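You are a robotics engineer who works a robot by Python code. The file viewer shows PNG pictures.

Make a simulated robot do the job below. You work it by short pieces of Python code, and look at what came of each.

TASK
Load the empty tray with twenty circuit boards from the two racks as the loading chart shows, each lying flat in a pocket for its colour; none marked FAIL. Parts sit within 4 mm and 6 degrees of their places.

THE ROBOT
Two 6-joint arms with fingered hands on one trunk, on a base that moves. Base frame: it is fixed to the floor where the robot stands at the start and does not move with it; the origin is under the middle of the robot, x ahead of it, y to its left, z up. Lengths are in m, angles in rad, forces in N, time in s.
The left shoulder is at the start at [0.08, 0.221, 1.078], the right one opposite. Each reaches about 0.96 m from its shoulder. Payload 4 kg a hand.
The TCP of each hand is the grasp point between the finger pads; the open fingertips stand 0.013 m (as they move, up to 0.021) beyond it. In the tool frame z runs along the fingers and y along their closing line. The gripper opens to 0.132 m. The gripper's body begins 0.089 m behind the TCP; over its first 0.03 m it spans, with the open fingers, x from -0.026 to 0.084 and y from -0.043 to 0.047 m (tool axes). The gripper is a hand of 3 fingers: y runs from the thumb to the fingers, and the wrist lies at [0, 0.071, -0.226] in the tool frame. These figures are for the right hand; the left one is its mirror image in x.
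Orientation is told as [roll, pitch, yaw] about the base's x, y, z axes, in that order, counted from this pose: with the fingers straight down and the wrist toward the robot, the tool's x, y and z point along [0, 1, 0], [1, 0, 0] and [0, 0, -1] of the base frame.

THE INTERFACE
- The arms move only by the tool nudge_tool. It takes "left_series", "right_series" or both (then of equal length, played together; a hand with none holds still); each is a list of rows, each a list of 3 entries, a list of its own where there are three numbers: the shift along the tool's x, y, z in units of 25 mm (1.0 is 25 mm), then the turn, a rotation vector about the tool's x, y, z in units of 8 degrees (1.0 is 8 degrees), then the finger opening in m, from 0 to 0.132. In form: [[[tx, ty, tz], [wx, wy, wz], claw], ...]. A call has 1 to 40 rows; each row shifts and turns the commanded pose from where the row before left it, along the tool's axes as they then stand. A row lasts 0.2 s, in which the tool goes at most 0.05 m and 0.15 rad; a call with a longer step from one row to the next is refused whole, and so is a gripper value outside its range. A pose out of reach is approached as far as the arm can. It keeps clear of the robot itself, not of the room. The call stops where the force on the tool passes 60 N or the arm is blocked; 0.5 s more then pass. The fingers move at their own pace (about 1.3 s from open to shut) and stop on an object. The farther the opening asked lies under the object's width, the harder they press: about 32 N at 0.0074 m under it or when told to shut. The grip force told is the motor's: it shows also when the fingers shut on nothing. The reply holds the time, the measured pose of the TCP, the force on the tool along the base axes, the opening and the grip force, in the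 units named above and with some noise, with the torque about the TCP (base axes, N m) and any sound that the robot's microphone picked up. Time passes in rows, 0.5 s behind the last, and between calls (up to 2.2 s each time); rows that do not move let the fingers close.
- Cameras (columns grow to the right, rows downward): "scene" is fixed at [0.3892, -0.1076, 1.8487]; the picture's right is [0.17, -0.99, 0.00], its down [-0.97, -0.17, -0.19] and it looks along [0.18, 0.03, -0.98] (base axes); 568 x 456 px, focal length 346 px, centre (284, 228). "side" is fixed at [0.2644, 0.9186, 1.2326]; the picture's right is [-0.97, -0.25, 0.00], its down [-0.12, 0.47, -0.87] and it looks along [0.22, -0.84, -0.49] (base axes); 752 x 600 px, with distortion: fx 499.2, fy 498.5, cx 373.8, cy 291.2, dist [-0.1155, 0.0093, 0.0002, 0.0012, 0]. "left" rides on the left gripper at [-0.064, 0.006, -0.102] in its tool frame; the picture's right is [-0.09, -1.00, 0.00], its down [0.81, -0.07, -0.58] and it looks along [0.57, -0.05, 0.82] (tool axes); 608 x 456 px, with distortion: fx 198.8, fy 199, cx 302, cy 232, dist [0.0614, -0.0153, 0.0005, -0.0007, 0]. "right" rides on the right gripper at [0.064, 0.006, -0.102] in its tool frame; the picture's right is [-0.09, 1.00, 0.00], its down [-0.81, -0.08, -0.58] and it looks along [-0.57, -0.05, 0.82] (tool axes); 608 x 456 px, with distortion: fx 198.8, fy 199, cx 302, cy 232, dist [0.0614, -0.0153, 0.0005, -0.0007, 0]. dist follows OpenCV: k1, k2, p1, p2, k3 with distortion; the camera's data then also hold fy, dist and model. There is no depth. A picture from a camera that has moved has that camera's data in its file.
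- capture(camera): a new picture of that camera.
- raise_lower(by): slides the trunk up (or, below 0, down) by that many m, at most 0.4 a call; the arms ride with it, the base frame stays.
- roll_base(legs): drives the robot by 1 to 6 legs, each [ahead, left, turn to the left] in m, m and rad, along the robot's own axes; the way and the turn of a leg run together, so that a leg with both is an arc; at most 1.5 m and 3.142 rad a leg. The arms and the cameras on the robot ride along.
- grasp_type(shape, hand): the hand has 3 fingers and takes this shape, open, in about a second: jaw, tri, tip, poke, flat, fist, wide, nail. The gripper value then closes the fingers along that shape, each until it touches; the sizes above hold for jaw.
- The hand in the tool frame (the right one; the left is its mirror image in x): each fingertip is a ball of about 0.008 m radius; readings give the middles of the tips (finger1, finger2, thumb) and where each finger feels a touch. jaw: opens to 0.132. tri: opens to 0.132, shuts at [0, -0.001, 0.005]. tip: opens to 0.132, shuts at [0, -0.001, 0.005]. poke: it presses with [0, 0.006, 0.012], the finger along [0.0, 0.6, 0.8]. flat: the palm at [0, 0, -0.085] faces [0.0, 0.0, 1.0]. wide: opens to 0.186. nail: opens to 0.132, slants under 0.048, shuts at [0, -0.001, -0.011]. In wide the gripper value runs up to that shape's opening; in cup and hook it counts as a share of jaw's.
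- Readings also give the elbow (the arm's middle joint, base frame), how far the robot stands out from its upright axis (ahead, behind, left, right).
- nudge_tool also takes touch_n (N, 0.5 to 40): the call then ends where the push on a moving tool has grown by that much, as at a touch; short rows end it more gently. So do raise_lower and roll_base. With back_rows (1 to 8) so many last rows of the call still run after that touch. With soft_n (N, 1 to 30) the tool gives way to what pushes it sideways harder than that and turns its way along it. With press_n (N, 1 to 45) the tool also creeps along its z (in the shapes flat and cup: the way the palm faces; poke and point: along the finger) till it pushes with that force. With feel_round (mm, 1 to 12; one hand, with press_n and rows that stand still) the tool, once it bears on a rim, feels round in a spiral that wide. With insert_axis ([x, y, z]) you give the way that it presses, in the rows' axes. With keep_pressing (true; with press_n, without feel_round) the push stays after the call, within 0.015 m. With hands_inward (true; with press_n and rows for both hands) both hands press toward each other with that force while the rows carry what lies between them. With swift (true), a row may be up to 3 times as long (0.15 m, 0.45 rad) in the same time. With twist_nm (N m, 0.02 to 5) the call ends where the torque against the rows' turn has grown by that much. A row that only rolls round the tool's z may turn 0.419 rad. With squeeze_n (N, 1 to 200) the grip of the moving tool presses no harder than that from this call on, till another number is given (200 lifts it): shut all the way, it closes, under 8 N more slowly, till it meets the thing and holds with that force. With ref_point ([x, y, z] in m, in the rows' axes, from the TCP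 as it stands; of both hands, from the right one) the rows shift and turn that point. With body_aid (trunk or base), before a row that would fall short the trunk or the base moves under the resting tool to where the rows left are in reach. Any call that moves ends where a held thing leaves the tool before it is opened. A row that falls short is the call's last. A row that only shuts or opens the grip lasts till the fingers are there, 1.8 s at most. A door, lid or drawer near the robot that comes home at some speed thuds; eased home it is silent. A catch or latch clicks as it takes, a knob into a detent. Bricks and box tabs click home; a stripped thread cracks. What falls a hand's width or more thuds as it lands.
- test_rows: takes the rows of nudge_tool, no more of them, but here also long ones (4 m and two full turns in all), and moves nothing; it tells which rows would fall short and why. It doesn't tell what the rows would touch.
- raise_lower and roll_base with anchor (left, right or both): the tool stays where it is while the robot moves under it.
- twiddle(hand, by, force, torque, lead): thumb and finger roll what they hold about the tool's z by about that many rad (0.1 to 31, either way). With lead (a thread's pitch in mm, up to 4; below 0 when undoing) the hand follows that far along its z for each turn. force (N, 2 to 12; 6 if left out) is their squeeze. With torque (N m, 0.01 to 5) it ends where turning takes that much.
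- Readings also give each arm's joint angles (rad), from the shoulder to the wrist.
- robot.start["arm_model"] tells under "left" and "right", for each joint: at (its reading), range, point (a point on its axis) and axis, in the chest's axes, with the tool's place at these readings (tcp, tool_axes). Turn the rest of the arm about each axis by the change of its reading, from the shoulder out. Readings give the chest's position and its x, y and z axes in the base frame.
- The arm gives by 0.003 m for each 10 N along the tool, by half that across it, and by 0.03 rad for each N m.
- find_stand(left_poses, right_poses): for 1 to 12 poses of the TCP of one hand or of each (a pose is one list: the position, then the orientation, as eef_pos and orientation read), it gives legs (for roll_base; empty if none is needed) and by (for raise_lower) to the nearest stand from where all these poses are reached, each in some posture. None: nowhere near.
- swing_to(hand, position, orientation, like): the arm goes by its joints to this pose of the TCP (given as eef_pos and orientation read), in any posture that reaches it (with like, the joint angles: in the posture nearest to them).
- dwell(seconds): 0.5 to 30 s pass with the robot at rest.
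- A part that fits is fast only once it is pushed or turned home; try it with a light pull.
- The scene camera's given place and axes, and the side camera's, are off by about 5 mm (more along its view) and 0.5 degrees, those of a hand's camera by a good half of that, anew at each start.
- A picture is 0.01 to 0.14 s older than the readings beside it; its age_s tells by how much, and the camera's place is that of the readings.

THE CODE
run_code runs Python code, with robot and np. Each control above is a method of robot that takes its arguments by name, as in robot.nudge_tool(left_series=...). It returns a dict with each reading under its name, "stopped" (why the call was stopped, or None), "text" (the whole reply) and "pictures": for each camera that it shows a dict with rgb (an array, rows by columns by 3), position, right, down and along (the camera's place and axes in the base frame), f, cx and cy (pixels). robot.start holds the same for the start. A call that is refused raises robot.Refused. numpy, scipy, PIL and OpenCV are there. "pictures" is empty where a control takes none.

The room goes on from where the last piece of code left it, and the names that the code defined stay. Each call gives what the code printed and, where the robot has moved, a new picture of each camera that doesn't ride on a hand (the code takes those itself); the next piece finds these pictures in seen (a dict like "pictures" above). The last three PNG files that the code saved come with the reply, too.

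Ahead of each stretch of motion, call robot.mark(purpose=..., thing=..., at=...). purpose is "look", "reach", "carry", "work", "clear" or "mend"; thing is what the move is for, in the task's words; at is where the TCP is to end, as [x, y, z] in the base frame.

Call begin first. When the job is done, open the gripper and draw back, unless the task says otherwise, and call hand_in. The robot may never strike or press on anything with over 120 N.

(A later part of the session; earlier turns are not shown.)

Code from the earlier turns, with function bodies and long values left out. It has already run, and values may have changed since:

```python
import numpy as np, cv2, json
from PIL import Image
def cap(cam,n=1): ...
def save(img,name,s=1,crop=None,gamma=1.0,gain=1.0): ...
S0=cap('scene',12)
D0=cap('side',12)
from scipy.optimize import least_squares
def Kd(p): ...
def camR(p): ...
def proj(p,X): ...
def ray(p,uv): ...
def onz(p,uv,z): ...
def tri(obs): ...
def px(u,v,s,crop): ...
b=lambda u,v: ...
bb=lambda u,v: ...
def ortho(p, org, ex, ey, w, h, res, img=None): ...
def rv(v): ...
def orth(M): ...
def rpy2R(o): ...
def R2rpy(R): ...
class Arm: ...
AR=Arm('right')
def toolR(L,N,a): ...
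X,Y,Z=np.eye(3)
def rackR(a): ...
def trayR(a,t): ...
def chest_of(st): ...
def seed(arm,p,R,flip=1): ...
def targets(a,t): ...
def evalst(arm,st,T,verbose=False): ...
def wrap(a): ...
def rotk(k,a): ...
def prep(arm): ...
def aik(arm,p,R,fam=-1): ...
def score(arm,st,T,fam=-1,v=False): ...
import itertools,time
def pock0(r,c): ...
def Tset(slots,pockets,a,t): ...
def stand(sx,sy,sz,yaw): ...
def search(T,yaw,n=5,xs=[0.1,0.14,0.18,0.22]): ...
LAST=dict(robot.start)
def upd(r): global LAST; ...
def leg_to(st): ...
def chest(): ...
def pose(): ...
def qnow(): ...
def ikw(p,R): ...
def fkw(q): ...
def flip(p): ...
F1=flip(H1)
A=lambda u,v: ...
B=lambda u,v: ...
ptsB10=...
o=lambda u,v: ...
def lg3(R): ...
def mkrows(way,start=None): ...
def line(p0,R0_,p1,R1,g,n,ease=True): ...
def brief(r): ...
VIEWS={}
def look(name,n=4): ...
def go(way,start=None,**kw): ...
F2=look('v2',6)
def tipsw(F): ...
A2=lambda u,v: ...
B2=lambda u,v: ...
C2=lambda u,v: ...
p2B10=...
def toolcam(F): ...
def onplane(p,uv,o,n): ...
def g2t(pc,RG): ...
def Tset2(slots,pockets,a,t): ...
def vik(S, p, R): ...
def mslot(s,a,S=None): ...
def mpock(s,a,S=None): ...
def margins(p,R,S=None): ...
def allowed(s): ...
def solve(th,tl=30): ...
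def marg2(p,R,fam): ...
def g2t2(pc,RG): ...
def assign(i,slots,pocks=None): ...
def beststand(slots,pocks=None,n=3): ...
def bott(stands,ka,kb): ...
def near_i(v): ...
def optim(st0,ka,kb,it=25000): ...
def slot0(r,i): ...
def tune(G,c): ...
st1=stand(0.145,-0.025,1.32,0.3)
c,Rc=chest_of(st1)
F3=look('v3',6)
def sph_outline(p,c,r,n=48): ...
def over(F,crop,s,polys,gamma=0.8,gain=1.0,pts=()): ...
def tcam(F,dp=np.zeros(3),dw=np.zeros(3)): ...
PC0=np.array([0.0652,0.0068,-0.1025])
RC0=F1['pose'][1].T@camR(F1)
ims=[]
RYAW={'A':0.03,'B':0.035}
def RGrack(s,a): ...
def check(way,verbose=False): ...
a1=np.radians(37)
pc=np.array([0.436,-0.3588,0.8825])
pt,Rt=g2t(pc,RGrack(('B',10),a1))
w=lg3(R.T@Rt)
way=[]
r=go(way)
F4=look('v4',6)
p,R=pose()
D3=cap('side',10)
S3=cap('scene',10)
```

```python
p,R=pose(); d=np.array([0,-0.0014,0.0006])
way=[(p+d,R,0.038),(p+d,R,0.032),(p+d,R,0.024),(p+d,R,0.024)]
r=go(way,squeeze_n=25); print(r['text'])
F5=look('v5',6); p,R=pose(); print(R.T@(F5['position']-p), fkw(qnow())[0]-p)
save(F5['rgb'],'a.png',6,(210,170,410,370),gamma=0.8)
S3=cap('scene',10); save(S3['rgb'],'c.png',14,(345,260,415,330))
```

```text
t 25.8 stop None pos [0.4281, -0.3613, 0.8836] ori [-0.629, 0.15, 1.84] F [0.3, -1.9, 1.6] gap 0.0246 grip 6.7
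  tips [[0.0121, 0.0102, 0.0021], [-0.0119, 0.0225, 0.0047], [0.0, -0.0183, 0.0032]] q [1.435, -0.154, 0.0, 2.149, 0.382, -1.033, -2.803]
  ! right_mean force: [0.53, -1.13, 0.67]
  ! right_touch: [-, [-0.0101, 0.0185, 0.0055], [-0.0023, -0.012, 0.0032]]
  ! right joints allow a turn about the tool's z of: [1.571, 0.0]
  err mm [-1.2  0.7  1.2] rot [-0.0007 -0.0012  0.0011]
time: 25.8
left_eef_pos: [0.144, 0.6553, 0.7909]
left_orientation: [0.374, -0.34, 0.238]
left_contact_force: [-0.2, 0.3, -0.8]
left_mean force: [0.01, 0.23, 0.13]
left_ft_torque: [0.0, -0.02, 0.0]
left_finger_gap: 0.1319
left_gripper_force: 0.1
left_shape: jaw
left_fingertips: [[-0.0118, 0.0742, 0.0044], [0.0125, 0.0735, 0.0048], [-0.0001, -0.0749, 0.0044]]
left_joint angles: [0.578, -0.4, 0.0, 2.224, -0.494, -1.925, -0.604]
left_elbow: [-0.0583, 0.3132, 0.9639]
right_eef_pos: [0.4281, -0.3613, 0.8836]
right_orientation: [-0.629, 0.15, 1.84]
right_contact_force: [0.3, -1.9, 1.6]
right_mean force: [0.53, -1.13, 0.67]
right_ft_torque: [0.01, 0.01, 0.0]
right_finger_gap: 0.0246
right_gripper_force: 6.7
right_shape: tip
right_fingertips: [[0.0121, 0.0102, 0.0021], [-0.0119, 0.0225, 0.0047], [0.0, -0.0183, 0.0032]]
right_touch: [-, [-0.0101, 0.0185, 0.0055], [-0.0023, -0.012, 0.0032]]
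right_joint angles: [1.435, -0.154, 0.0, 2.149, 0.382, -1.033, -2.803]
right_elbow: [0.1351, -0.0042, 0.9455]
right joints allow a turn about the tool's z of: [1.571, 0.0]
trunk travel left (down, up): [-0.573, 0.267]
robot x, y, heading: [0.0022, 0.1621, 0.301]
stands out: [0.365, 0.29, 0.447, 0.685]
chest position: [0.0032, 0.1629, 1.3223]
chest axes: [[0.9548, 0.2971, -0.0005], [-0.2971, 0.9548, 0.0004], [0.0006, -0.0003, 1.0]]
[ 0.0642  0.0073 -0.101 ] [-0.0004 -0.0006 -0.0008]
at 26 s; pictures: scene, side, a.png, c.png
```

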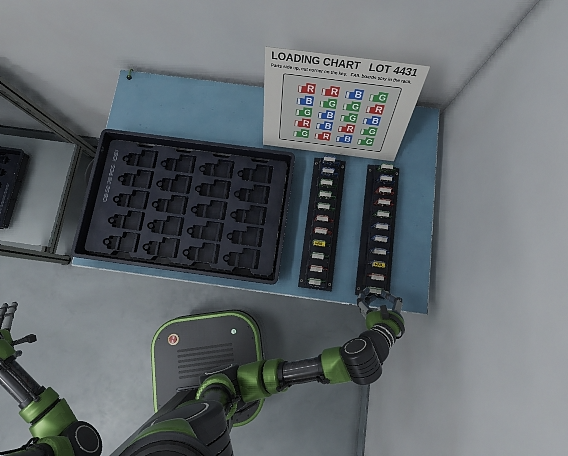

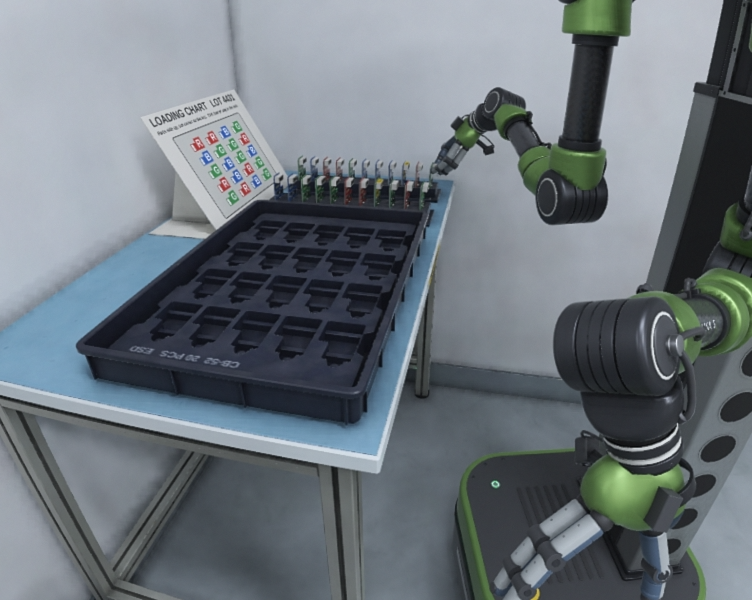

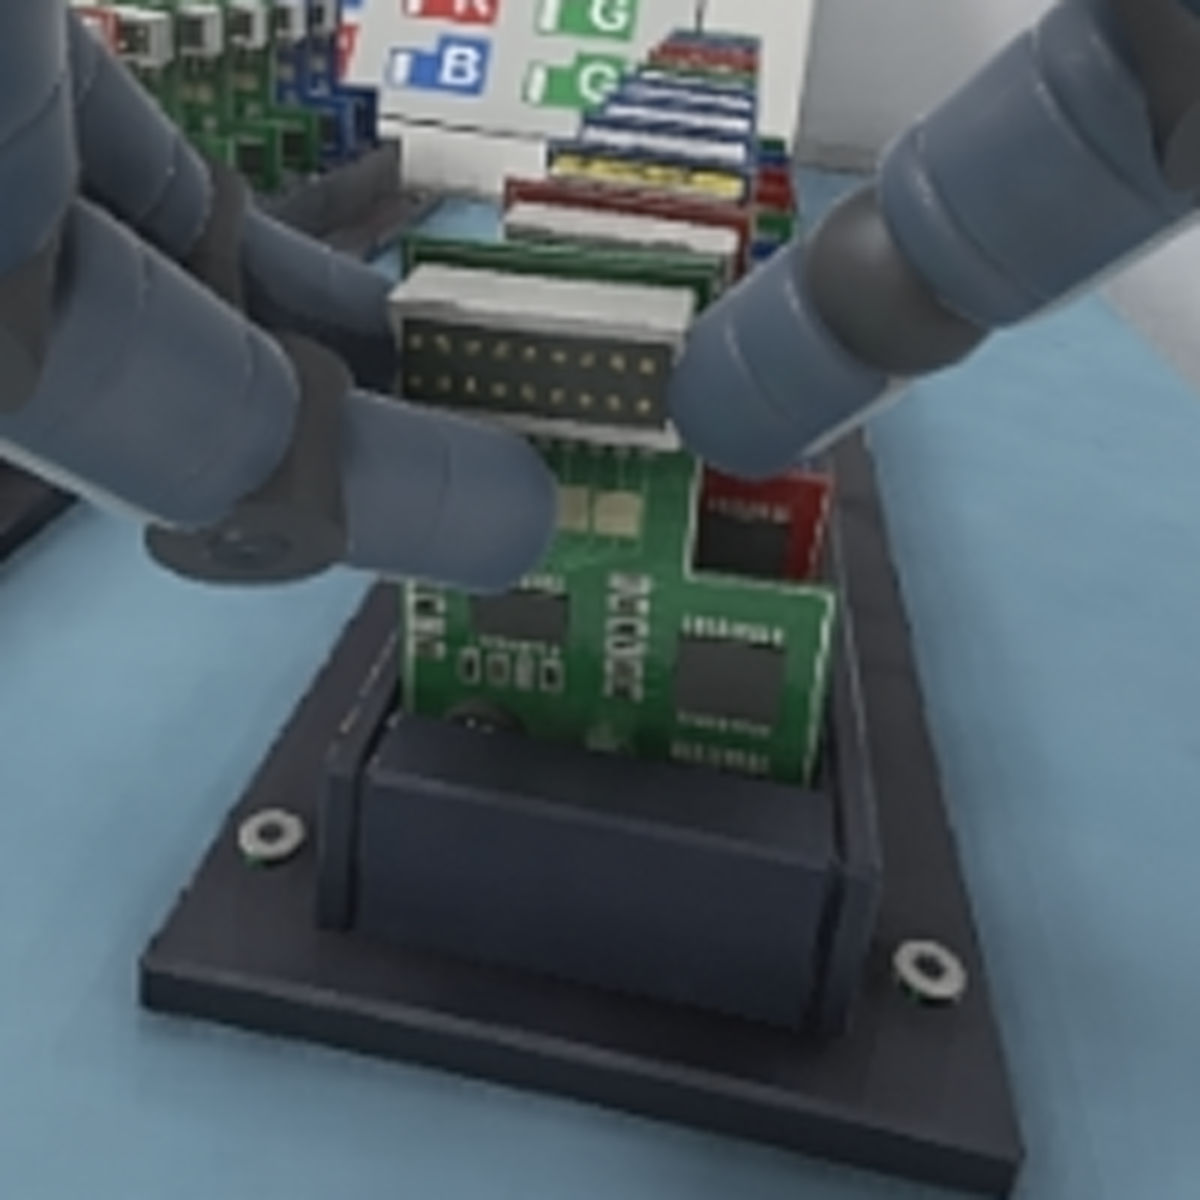

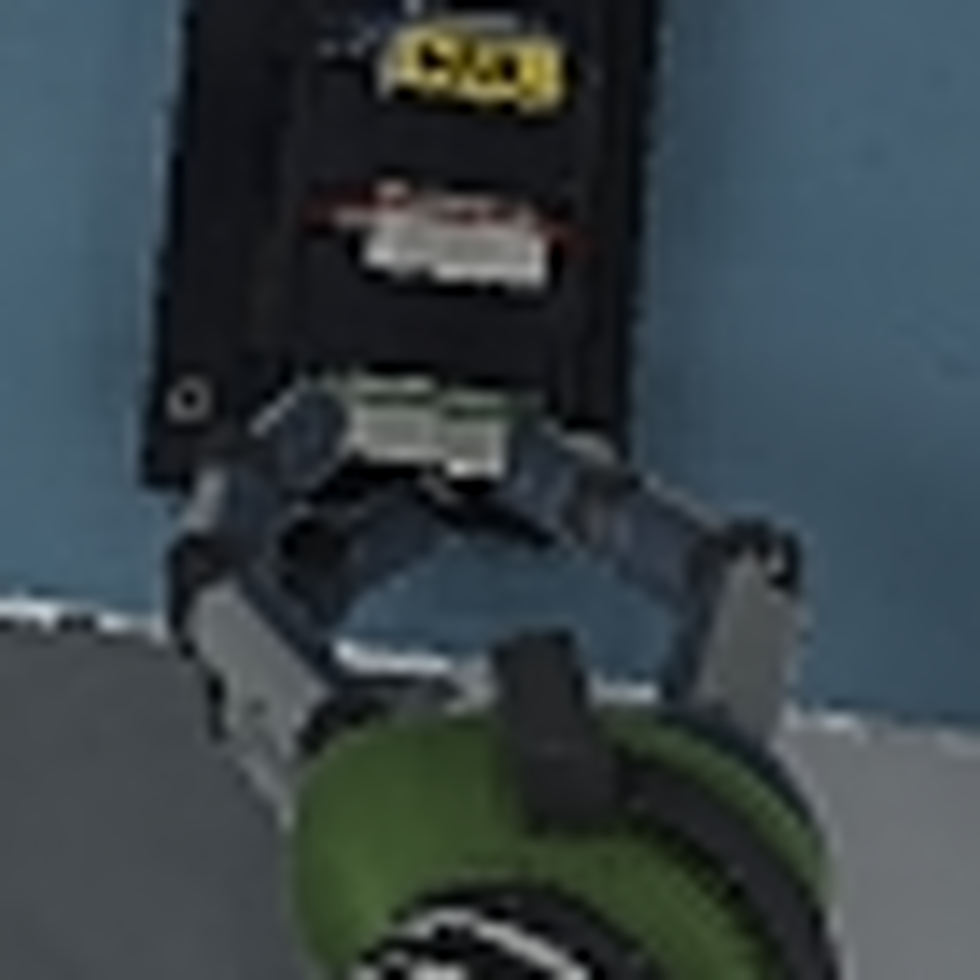

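```python
A4=lambda u,v:px(u,v,6,(210,170))
p4B10={'ftl':A4(446,296),'ftr':A4(741,329),'fbl':A4(440,410),'fbr':A4(728,452),'btl':A4(466,260),'btr':A4(745,292),'pl':A4(452,229),'pr':A4(765,262),'nin':A4(719,580),'nout':A4(864,598)}
for k in p4B10:
    Xp,e=tri([(F1,ptsB10[k]),(F2,p2B10[k]),(F4,p4B10[k])]); print(k,Xp,np.array(e).round(1).ravel())
print('screwR',tri([(F1,A(857,1255)),(F2,A2(1035,987)),(F4,A4(942,962))]))
print('screwL',tri([(F2,A2(172,1100)),(F4,A4(283,828))]))
print(F5['position']-F4['position'],F5['pose'][0]-F4['pose'][0])
print(tri([(F2,A2(172,1100)),(F5,A4(270,834))]))
org=np.array([0.4440,-0.3588,0.8805]); Rb=rv(Z*0.035)@np.array([-Y,Z,-X]).T
ims=[ortho(F,org+Rb@np.array([-0.025,0.015,0]),Rb[:,0],-Rb[:,1],0.07,0.08,0.0001) for F in (F2,F4)]
save(np.hstack(ims),'a.png',gamma=0.8)
ims=[ortho(F,org+Rb@np.array([-0.025,0.015,0.012]),Rb[:,0],-Rb[:,1],0.05,0.03,0.0001) for F in (F1,F2,F4)]
save(np.hstack(ims),'b.png',gamma=0.8)
```

```text
ftl [ 0.4304 -0.3439  0.8871] [ 1.8 -0.9  0.2 -1.2 -2.6  1.2]
ftr [ 0.4298 -0.3746  0.8884] [ 1.5  0.2  0.4 -1.8 -2.6  1.4]
fbl [ 0.4306 -0.344   0.8742] [ 1.3 -1.1  0.7 -1.  -2.7  1.1]
fbr [ 0.4308 -0.3749  0.8748] [ 1.6 -0.5  0.5 -1.2 -2.8  1. ]
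btl [ 0.4398 -0.3436  0.8886] [ 1.1 -0.5  0.5 -1.  -2.1  1. ]
btr [ 0.4401 -0.3742  0.8893] [ 1.3 -0.1  0.6 -1.4 -2.7  1.2]
pl [ 0.4421 -0.3413  0.8914] [ 1.1 -0.6  0.2 -0.8 -1.8  0.8]
pr [ 0.4416 -0.3761  0.8927] [ 1.1 -0.   0.4 -1.2 -2.1  1. ]
nin [ 0.4426 -0.3762  0.8534] [ 1.2 -0.4  0.4 -1.1 -2.2  0.9]
nout [ 0.4437 -0.3933  0.8541] [ 0.9  0.2  0.2 -1.3 -1.6  0.9]
screwR (array([ 0.4412, -0.4094,  0.8086]), [array([ 1.5212, -0.1359]), array([ 0.0789, -1.0782]), array([-2.19  ,  0.6217])])
screwL (array([ 0.4399, -0.3247,  0.8069]), [array([ 0.8403, -1.5412]), array([-1.1156,  0.9245])])
[ 0.0009 -0.0002  0.0002] [-0.0012 -0.0007  0.0018]
(array([ 0.4371, -0.3249,  0.8096]), [array([ 0.3965, -0.8034]), array([-0.5508,  0.4988])])
at 26 s; pictures: a.png, b.png
```

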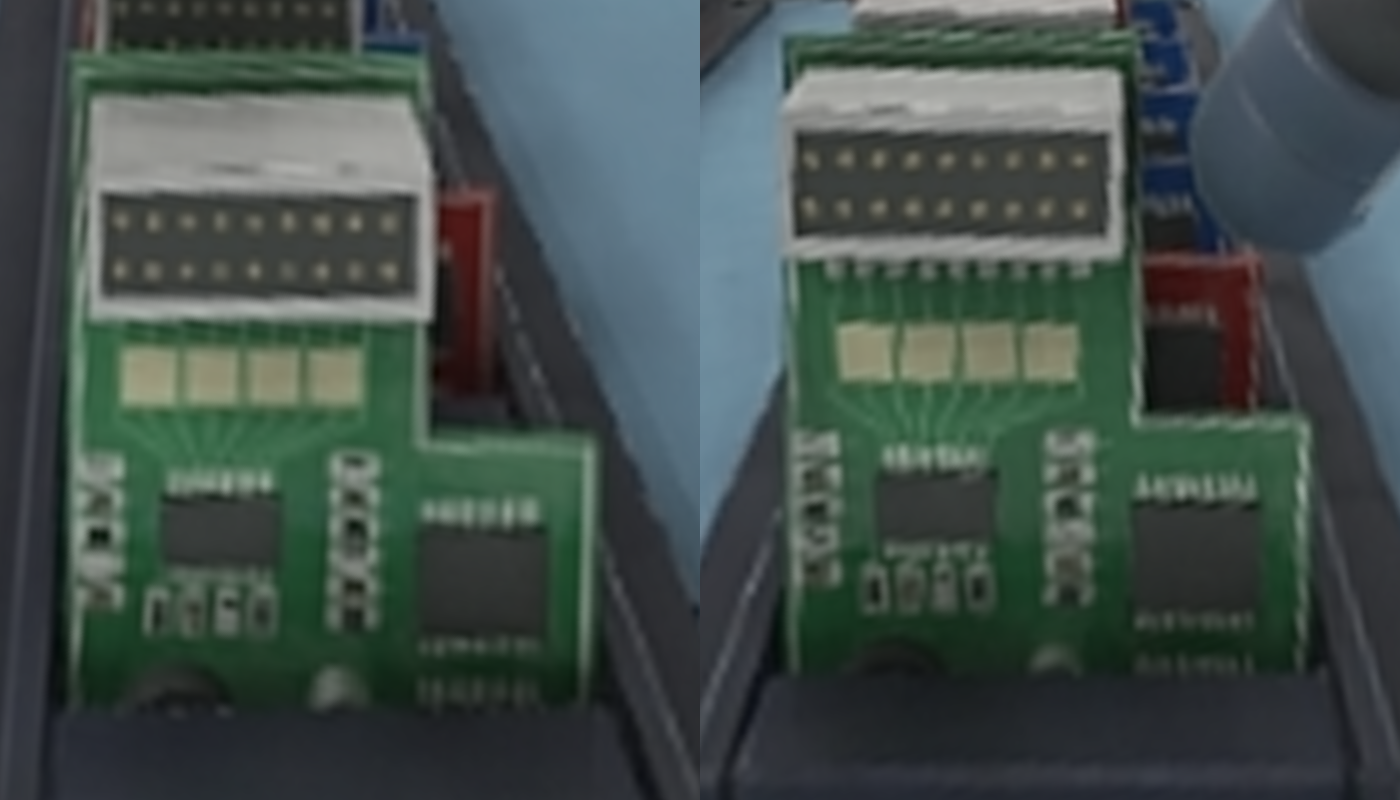

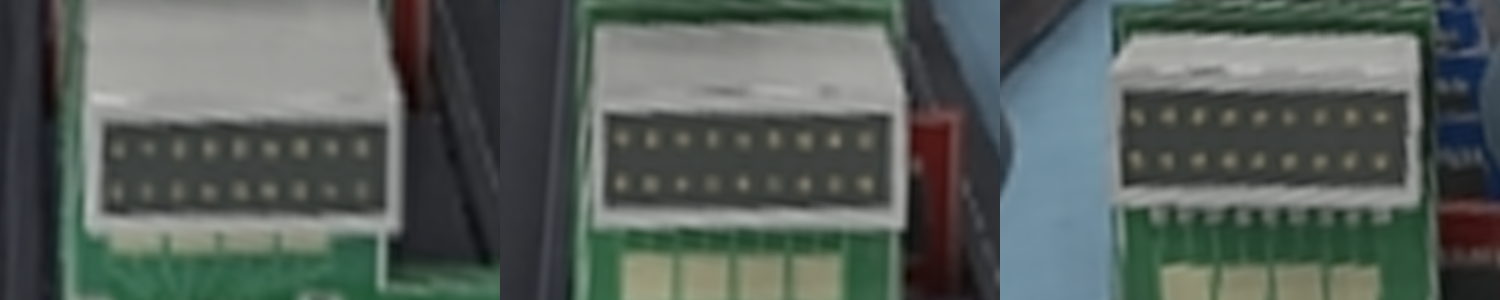

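```python
robot.mark(purpose='carry',thing='green circuit board to its pocket (row 2, column 2)',at=[0.65,0.305,0.86])
p,R=pose()
way=[(p+np.array([0,-0.0008*min(1,i+0.5),dz]),R,0.021) for i,dz in enumerate([0.002,0.008,0.018,0.032,0.048,0.06])]
r=go(way,squeeze_n=15)
F6=look('v6',8); p,R=pose(); print(R.T@(F6['position']-p), fkw(qnow())[0]-p)
save(F6['rgb'],'a.png',5,(200,180,420,456),gamma=0.8)
D3=cap('side',10); save(D3['rgb'],'b.png',10,(390,100,490,205))
```

```text
t 28.6 stop None pos [0.4284, -0.3635, 0.9433] ori [-0.627, 0.15, 1.838] F [-0.4, 0.1, 0.0] gap 0.0216 grip 6.8
  tips [[0.012, 0.0112, 0.0027], [-0.0121, 0.023, 0.0065], [0.0, -0.0181, 0.0041]] q [1.435, -0.082, 0.0, 2.269, 0.349, -1.213, -2.728]
  ! right_touch: [-, [-0.0096, 0.0187, 0.0048], [-0.0018, -0.0119, 0.0035]]
  ! right joints allow a turn about the tool's z of: [1.222, -0.175]
  err mm [ 0.3 -1.4 -0.3] rot [-0.0005  0.0019 -0.0023]
[ 0.0643  0.0084 -0.1008] [-0.0003  0.0008 -0.0007]
at 29 s; pictures: scene, side, a.png, b.png
```

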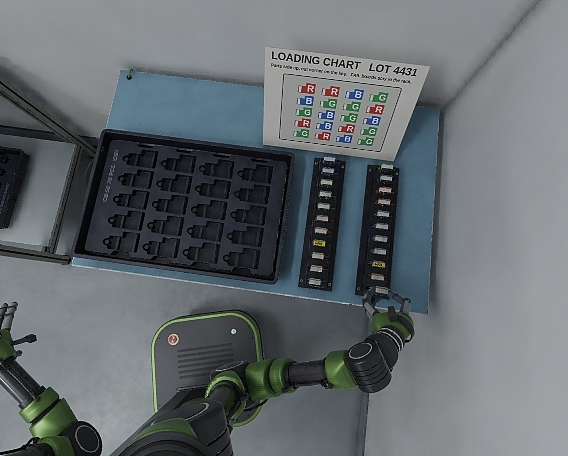

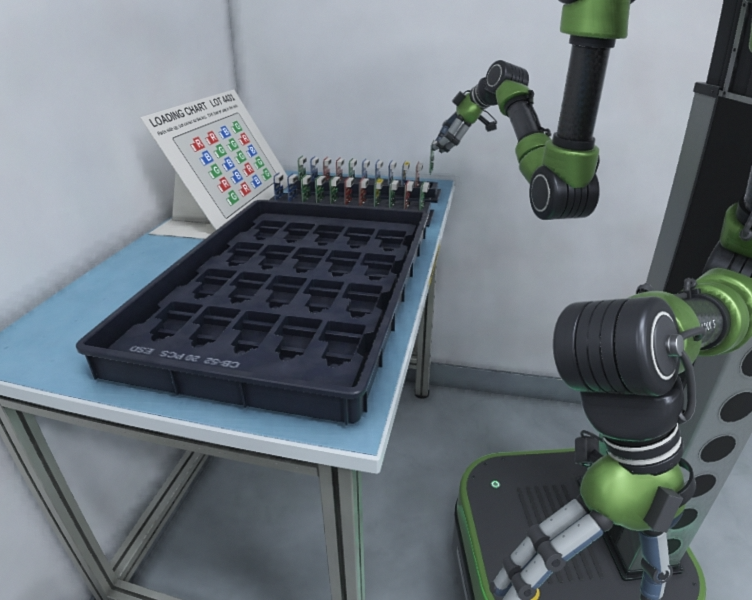

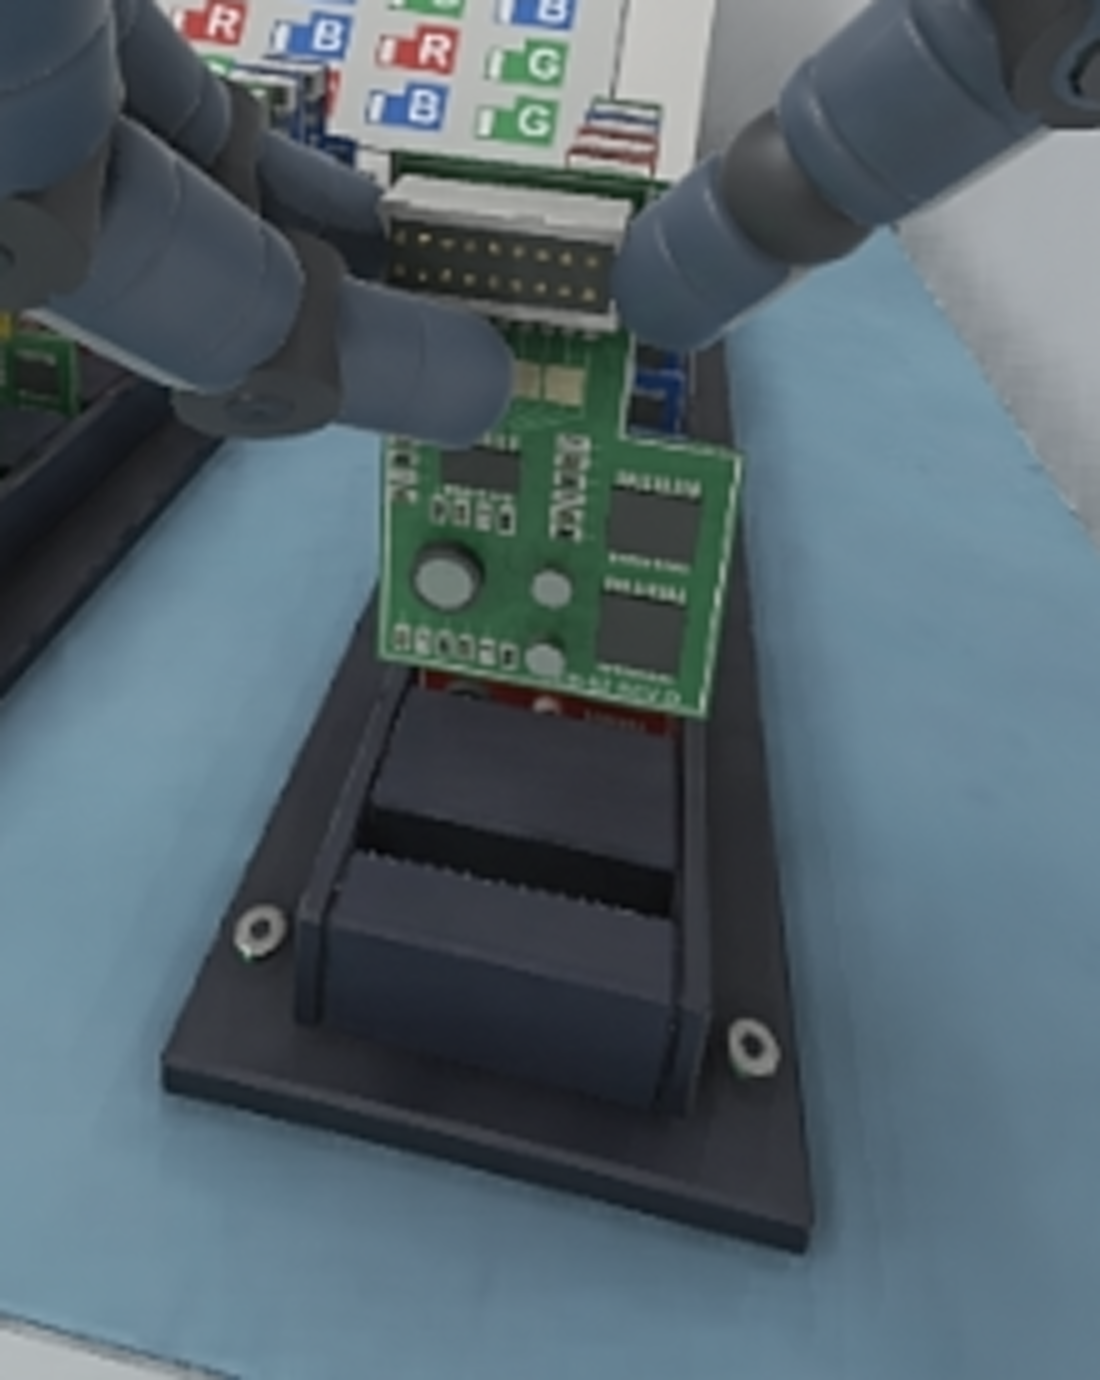

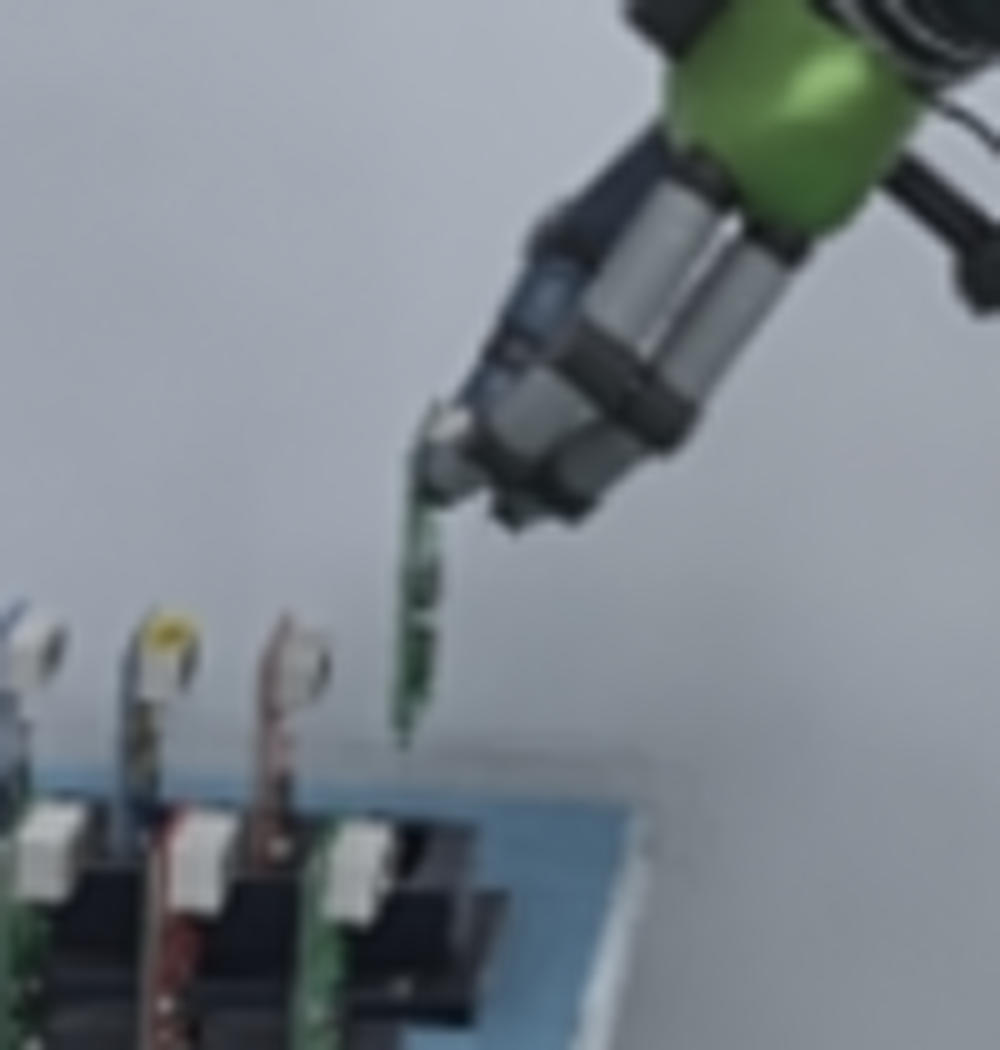

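```python
save(F6['rgb'],'a.png',11,(260,200,365,335),gamma=0.8)
save(F4['rgb'],'b.png',12,(270,198,365,308),gamma=0.8)
```

```text
at 29 s; pictures: a.png, b.png
```

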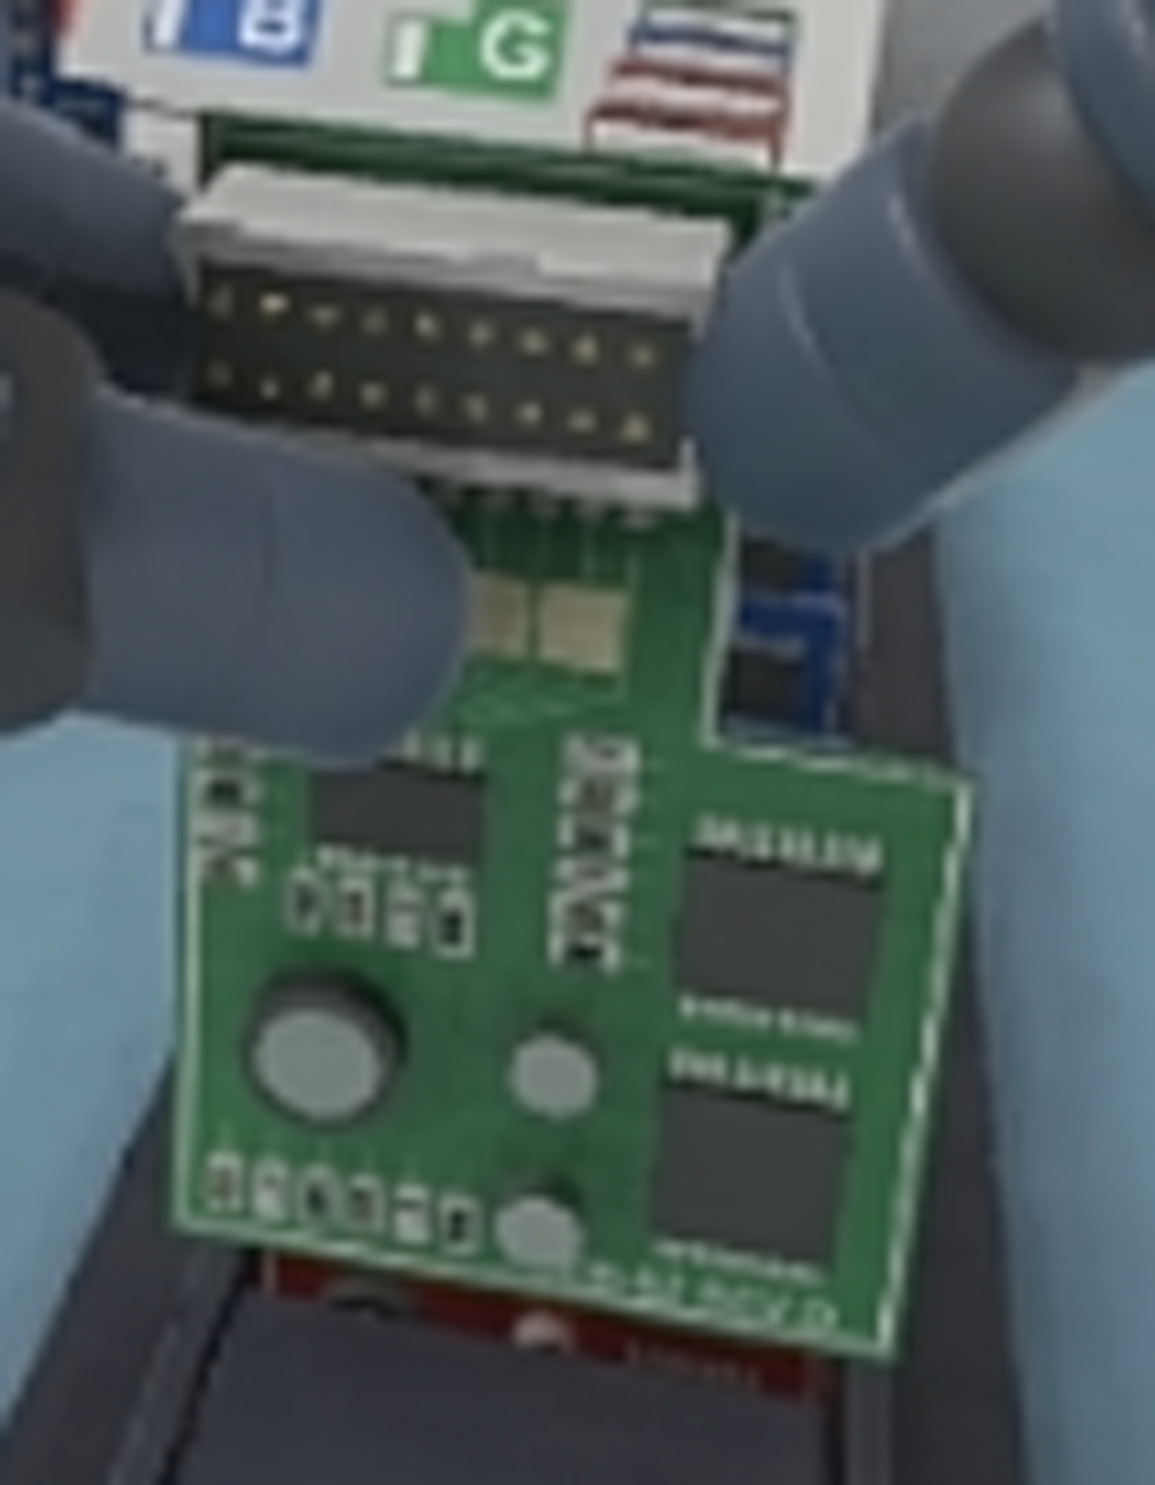

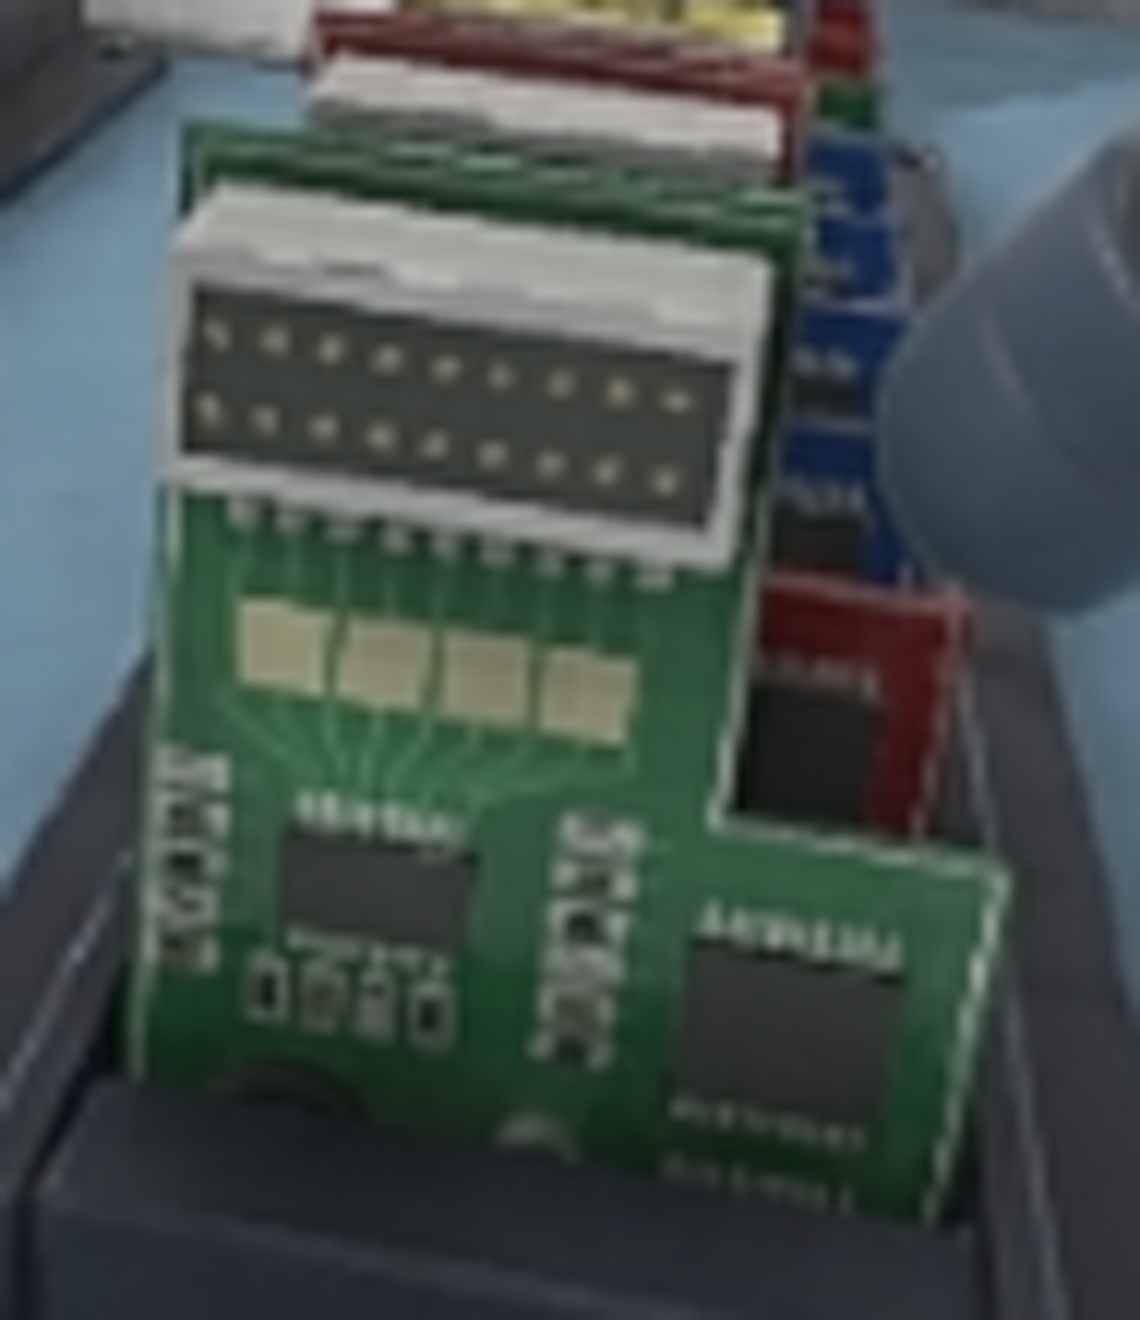

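```python
E6=lambda u,v:px(u,v,11,(260,200)); E4=lambda u,v:px(u,v,12,(270,198))
OB_={
'v6':{'pin_tl':E6(221,300),'pin_tr':E6(643,355),'pin_bl':E6(217,375),'pin_br':E6(635,430),'fbr':E6(697,505),'btl':E6(222,163),'btr':E6(730,223),'pl':E6(200,108),'wnin':E6(709,745),'wnout':E6(964,787),'wbl':E6(182,1222),'wbr':E6(884,1347),'pad_tr':E6(630,591),'pad_br':E6(620,675),'obl':E6(168,1232),'obr':E6(893,1361),'onout':E6(978,775)},
'v4':{'pin_tl':E4(216,335),'pin_tr':E4(678,402),'pin_bl':E4(209,410),'pin_br':E4(666,480),'fbr':E4(737,572),'fbl':E4(160,484),'btl':E4(218,183),'btr':E4(772,259),'pl':E4(184,120),'pr':E4(810,190),'wnin':E4(716,824),'wnout':E4(999,873),'pad_tr':E4(637,659),'pad_br':E4(625,746),'pad_tl':E4(240,598),'pad_bl':E4(237,684),'onout':E4(1012,860)},
'v2':{'pin_tl':A2(346,418),'pin_tr':A2(631,390),'pin_bl':A2(350,466),'pin_br':A2(633,437),'fbr':A2(681,478),'fbl':A2(319,516),'btl':A2(304,301),'btr':A2(643,267),'pl':A2(279,259),'pr':A2(662,221),'wnin':A2(673,600),'wnout':A2(846,583),'pad_tr':A2(610,514),'pad_br':A2(612,568),'pad_tl':A2(357,538),'pad_bl':A2(361,595)},
'v1':{'pin_tl':A(232,818),'pin_tr':A(499,784),'pin_bl':A(236,858),'pin_br':A(501,824),'fbr':A(543,857),'fbl':A(205,899),'btl':A(185,659),'btr':A(503,620),'pl':A(157,613),'pr':A(520,573),'wnin':A(526,910),'wnout':A(689,886)}}
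def bmodel(m):
    cw,ch,H,bw,top,nl,ln,s,pw,ph,dw,d0,d1=m
    return {k:np.array(v)*1e-3 for k,v in {'pin_tl':(-pw,ph,H),'pin_tr':(pw,ph,H),'pin_bl':(-pw,-ph,H),'pin_br':(pw,-ph,H),'fbl':(-cw,-ch,H),'fbr':(cw,-ch,H),'btl':(-cw,ch,0),'btr':(cw,ch,0),
     'pl':(-bw,top,-1.6),'pr':(bw,top,-1.6),'wnin':(bw-s,-nl-s,0),'wnout':(52-bw-s,-nl-s,0),'wbl':(-bw+s,-ln+s,0),'wbr':(52-bw-s,-ln+s,0),'obl':(-bw,-ln,0),'obr':(52-bw,-ln,0),'onout':(52-bw,-nl,0),
     'pad_tl':(-dw,-d0,0),'pad_tr':(dw,-d0,0),'pad_bl':(-dw,-d1,0),'pad_br':(dw,-d1,0)}.items()}
m0=[15.5,6.5,11.5,17.5,9.5,29,73,0.9,12,2.2,12,17,23]
names=list(OB_)
def resid(x):
    M=bmodel(x[:13]); out=[]
    for i,n in enumerate(names):
        t=x[13+6*i:16+6*i]; Rr=rv(x[16+6*i:19+6*i])@Rb
        for k,uv in OB_[n].items(): out+=list(proj(VIEWS[n],t+Rr@M[k])[0]-uv)
    return np.array(out)
x0=np.r_[m0,np.concatenate([np.r_[org+(0.06*Z if n=='v6' else 0),0,0,0] for n in names])]
sol=least_squares(resid,x0,x_scale=np.r_[np.ones(13),np.tile([1e-3]*3+[1e-2]*3,4)])
print('rms',np.sqrt(np.mean(sol.fun**2)),dict(zip('cw,ch,H,bw,top,nl,ln,s,pw,ph,dw,d0,d1'.split(','),sol.x[:13].round(2))))
BP={}
for i,n in enumerate(names):
    BP[n]=(sol.x[13+6*i:16+6*i],rv(sol.x[16+6*i:19+6*i])@Rb); print(n,sol.x[13+6*i:16+6*i],np.degrees(sol.x[16+6*i:19+6*i]))
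ims=[ortho(VIEWS[n],BP[n][0]+BP[n][1]@np.array([-0.025,0.015,0]),BP[n][1][:,0],-BP[n][1][:,1],0.065,0.095,0.0001) for n in ('v4','v6')]
save(np.hstack(ims),'a.png',gamma=0.8)
```

```text
rms 0.3084999356769074 {'cw': np.float64(15.49), 'ch': np.float64(6.68), 'H': np.float64(11.01), 'bw': np.float64(17.62), 'top': np.float64(10.0), 'nl': np.float64(27.98), 'ln': np.float64(74.48), 's': np.float64(0.54), 'pw': np.float64(12.07), 'ph': np.float64(2.23), 'dw': np.float64(11.76), 'd0': np.float64(18.43), 'd1': np.float64(24.32)}
v6 [ 0.4414 -0.3566  0.941 ] [-1.7087 -1.6711 -0.5753]
v4 [ 0.4416 -0.3601  0.8825] [ 0.0068 -1.8881  0.5355]
v2 [ 0.4412 -0.3583  0.8809] [ 0.4179 -1.5534 -0.1801]
v1 [ 0.4418 -0.358   0.8805] [-0.493  -2.3635 -0.4775]
at 29 s; pictures: a.png
```

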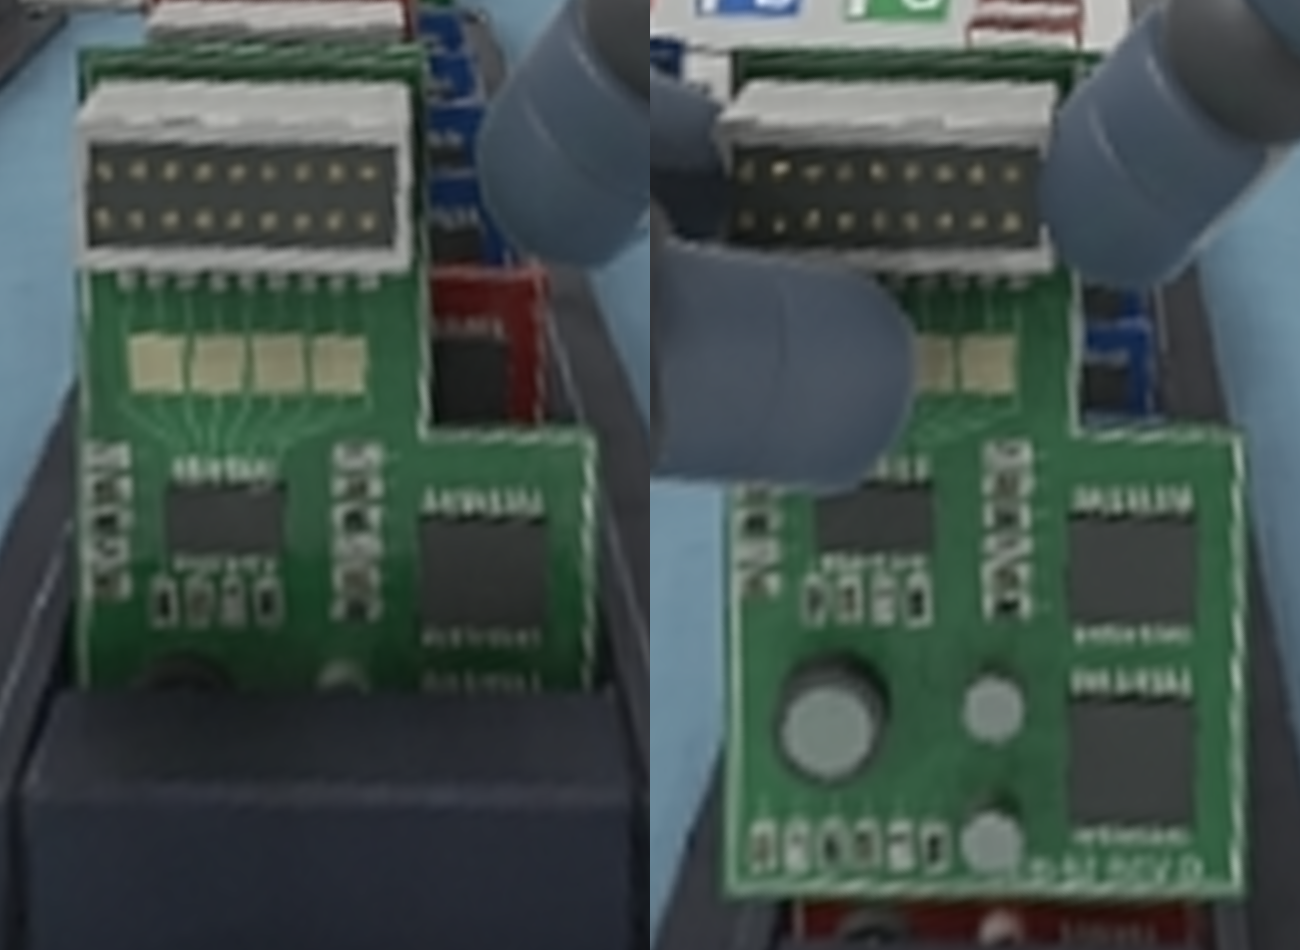

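```python
from scipy.ndimage import gaussian_filter
RES=0.0005
gw=np.arange(-0.0185,0.0356,RES); gl=np.arange(0.0105,-0.0756,-RES); GW,GL=np.meshgrid(gw,gl)
HC=0.011
inb=(GW>-0.0175)&(GL>-0.0744)&(((GW<0.0175)&(GL<-0.0145))|((GW<0.0343)&(GL<-0.0282)))
for cw_,cl_,r_ in [(-0.007,-0.056,0.0085),(0.0095,-0.055,0.0055),(0.0095,-0.068,0.0055)]: inb&=np.hypot(GW-cw_,GL-cl_)>r_
inc=(abs(GW)<0.0152)&(abs(GL)<0.0062)
PTS=np.stack([GW,GL,np.where(GL>-0.0105,HC,0)],-1)
def chan(F):
    if 'mn' not in F: F['mn']=gaussian_filter(F['rgb'].min(2).astype(np.float32),0.5)
    return F['mn']
def samp(F,t,Rr,img=None):
    uv=proj(F,PTS.reshape(-1,3)@Rr.T+t).reshape(GW.shape+(2,)).astype(np.float32)
    from scipy.ndimage import map_coordinates
    return map_coordinates(chan(F) if img is None else img,[uv[...,1],uv[...,0]],order=1,mode='nearest')
def hp(I,M,sig):
    M=M.astype(float); lo=gaussian_filter(I*M,8)/(gaussian_filter(M,8)+1e-6); d=(I-lo)*M
    d=gaussian_filter(d,sig); sd=np.sqrt(gaussian_filter(d*d,20)/(gaussian_filter(M,20)+1e-6))+1.0
    return d/sd
T4=samp(F4,*BP['v4']); T6=samp(F6,*BP['v6'])
wgt=np.clip((-0.040-GL)/0.006,0,1); TPL=T4*(1-wgt)+T6*wgt
def occl(F,t,Rr):
    # template cells hidden by the finger tips / last links
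    T_=toolcam(F); uv=proj(F,PTS.reshape(-1,3)@Rr.T+t); vis=np.ones(len(uv),bool); Tc=tcam(F,DPC)
    for c in F['tips']:
        sg=np.sign(c[1]) if abs(c[1])>0.002 else 1
        for k,r in ((0,0.0095),(0.5,0.0105),(1,0.012),(1.5,0.013),(2,0.014)):
            cc=c+k*np.array([0,sg*0.015,-0.013]); o=proj(Tc,cc)[0]; rad=np.linalg.norm(sph_outline(Tc,cc,r,12)-o,axis=1).mean()
            vis&=np.linalg.norm(uv-o,axis=1)>rad
    return vis.reshape(GW.shape)
DPC=RC0@np.array([0.0003,-0.002,0.0007])
def track(F,t,Rr,lmin=-1,sigs=(4,2,0.8),prior=0.0,extra=None,verbose=False):
    t=np.array(t,float)
    for sig in sigs:
        M=(inb|inc)&(GL>lmin)&occl(F,t,Rr)
        if extra is not None: M&=extra
        Th=hp(TPL,M,sig)[M]; R0_=Rr; t0=t
        def f(x): return np.r_[hp(samp(F,t0+x[:3]*1e-3,rv(x[3:]*1e-2)@R0_),M,sig)[M]-Th,(prior+(3 if sig>1 else 0))*x[3:]]
        x=np.zeros(6)
        for it in range(7):
            r0=f(x); J=np.stack([(f(x+0.15*e)-f(x-0.15*e))/0.3 for e in np.eye(6)],1); w=1/np.sqrt(1+(r0/0.7)**2); w[-3:]=1
            dx=-np.linalg.solve(J.T@(J*w[:,None])+0.5*np.eye(6),J.T@(w*r0)); x+=dx*1.2
            if np.abs(dx).max()<0.02: break
        t=t0+x[:3]*1e-3; Rr=rv(x[3:]*1e-2)@R0_
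    cc=np.corrcoef(f(x)[:-3]+Th,Th)[0,1]
    return t,Rr,cc
for n,lm in (('v1',-0.045),('v2',-0.048),('v3',-0.048),('v4',-0.048),('v5',-0.048),('v6',-1)):
    t0,R0_=BP.get(n,BP['v4']); tt=time.time(); t,Rr,cc=track(VIEWS[n],t0+np.array([0.001,0.001,-0.001]),R0_,lm)
    print(n,t,np.degrees(lg3(Rr@Rb.T)).round(2),round(cc,3),round(time.time()-tt,1))
    if n in('v3','v5'): BP[n]=(t,Rr)
def rel(F,t,Rr):
    # pose in the tool frame by way of the calibrated camera mount
    Rc=camR(F); Q=RC0@Rc.T; return PC0+DPC+Q@(t-F['position']),Q@Rr
for n in('v4','v5','v6'):
    tb,Rbt=rel(VIEWS[n],*BP[n]); print(n,'tips in board frame',((VIEWS[n]['tips']-tb)@Rbt*1000).round(1).tolist())
print('chart',tri([(S0,(265.3,46.5)),(D0,(141,117))]),tri([(S0,(430,66)),(D0,(233,89))]),onz(S0,[(263,145),(394,161)],0.8))
```

```text
v1 [ 0.4418 -0.3578  0.8803] [-0.12 -1.47  0.42] 0.841 1.8
v2 [ 0.442  -0.3582  0.8802] [-0.11 -1.43  0.22] 0.874 2.0
v3 [ 0.4433 -0.3593  0.8799] [-0.08 -1.5   0.35] 0.87 1.2
v4 [ 0.4416 -0.3601  0.8825] [ 0.01 -1.89  0.43] 0.972 1.0
v5 [ 0.4406 -0.3551  0.8824] [-2.77 -3.3  -0.12] 0.932 1.8
v6 [ 0.4414 -0.3566  0.9411] [-1.7  -1.7  -0.54] 0.972 1.7
v4 tips in board frame [[-26.3, -16.0, 27.8], [-33.3, -3.4, 8.8], [31.1, 0.3, 4.1]]
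v5 tips in board frame [[-1.9, -10.0, 23.3], [-19.8, -0.0, 5.6], [22.7, -1.7, 6.3]]
v6 tips in board frame [[-3.0, -10.2, 23.5], [-20.8, -0.9, 5.3], [22.1, -1.2, 6.3]]
chart (array([0.9896, 0.0432, 1.0673]), [array([0.2884, 0.9001]), array([-0.9704, -0.552 ])]) (array([ 1.006 , -0.3752,  1.068 ]), [array([0.042 , 0.4014]), array([-0.3217, -0.1564])]) [[ 0.8428  0.0392  0.8   ]
 [ 0.8601 -0.3844  0.8   ]]
at 29 s; pictures: none, as the robot has not moved
```

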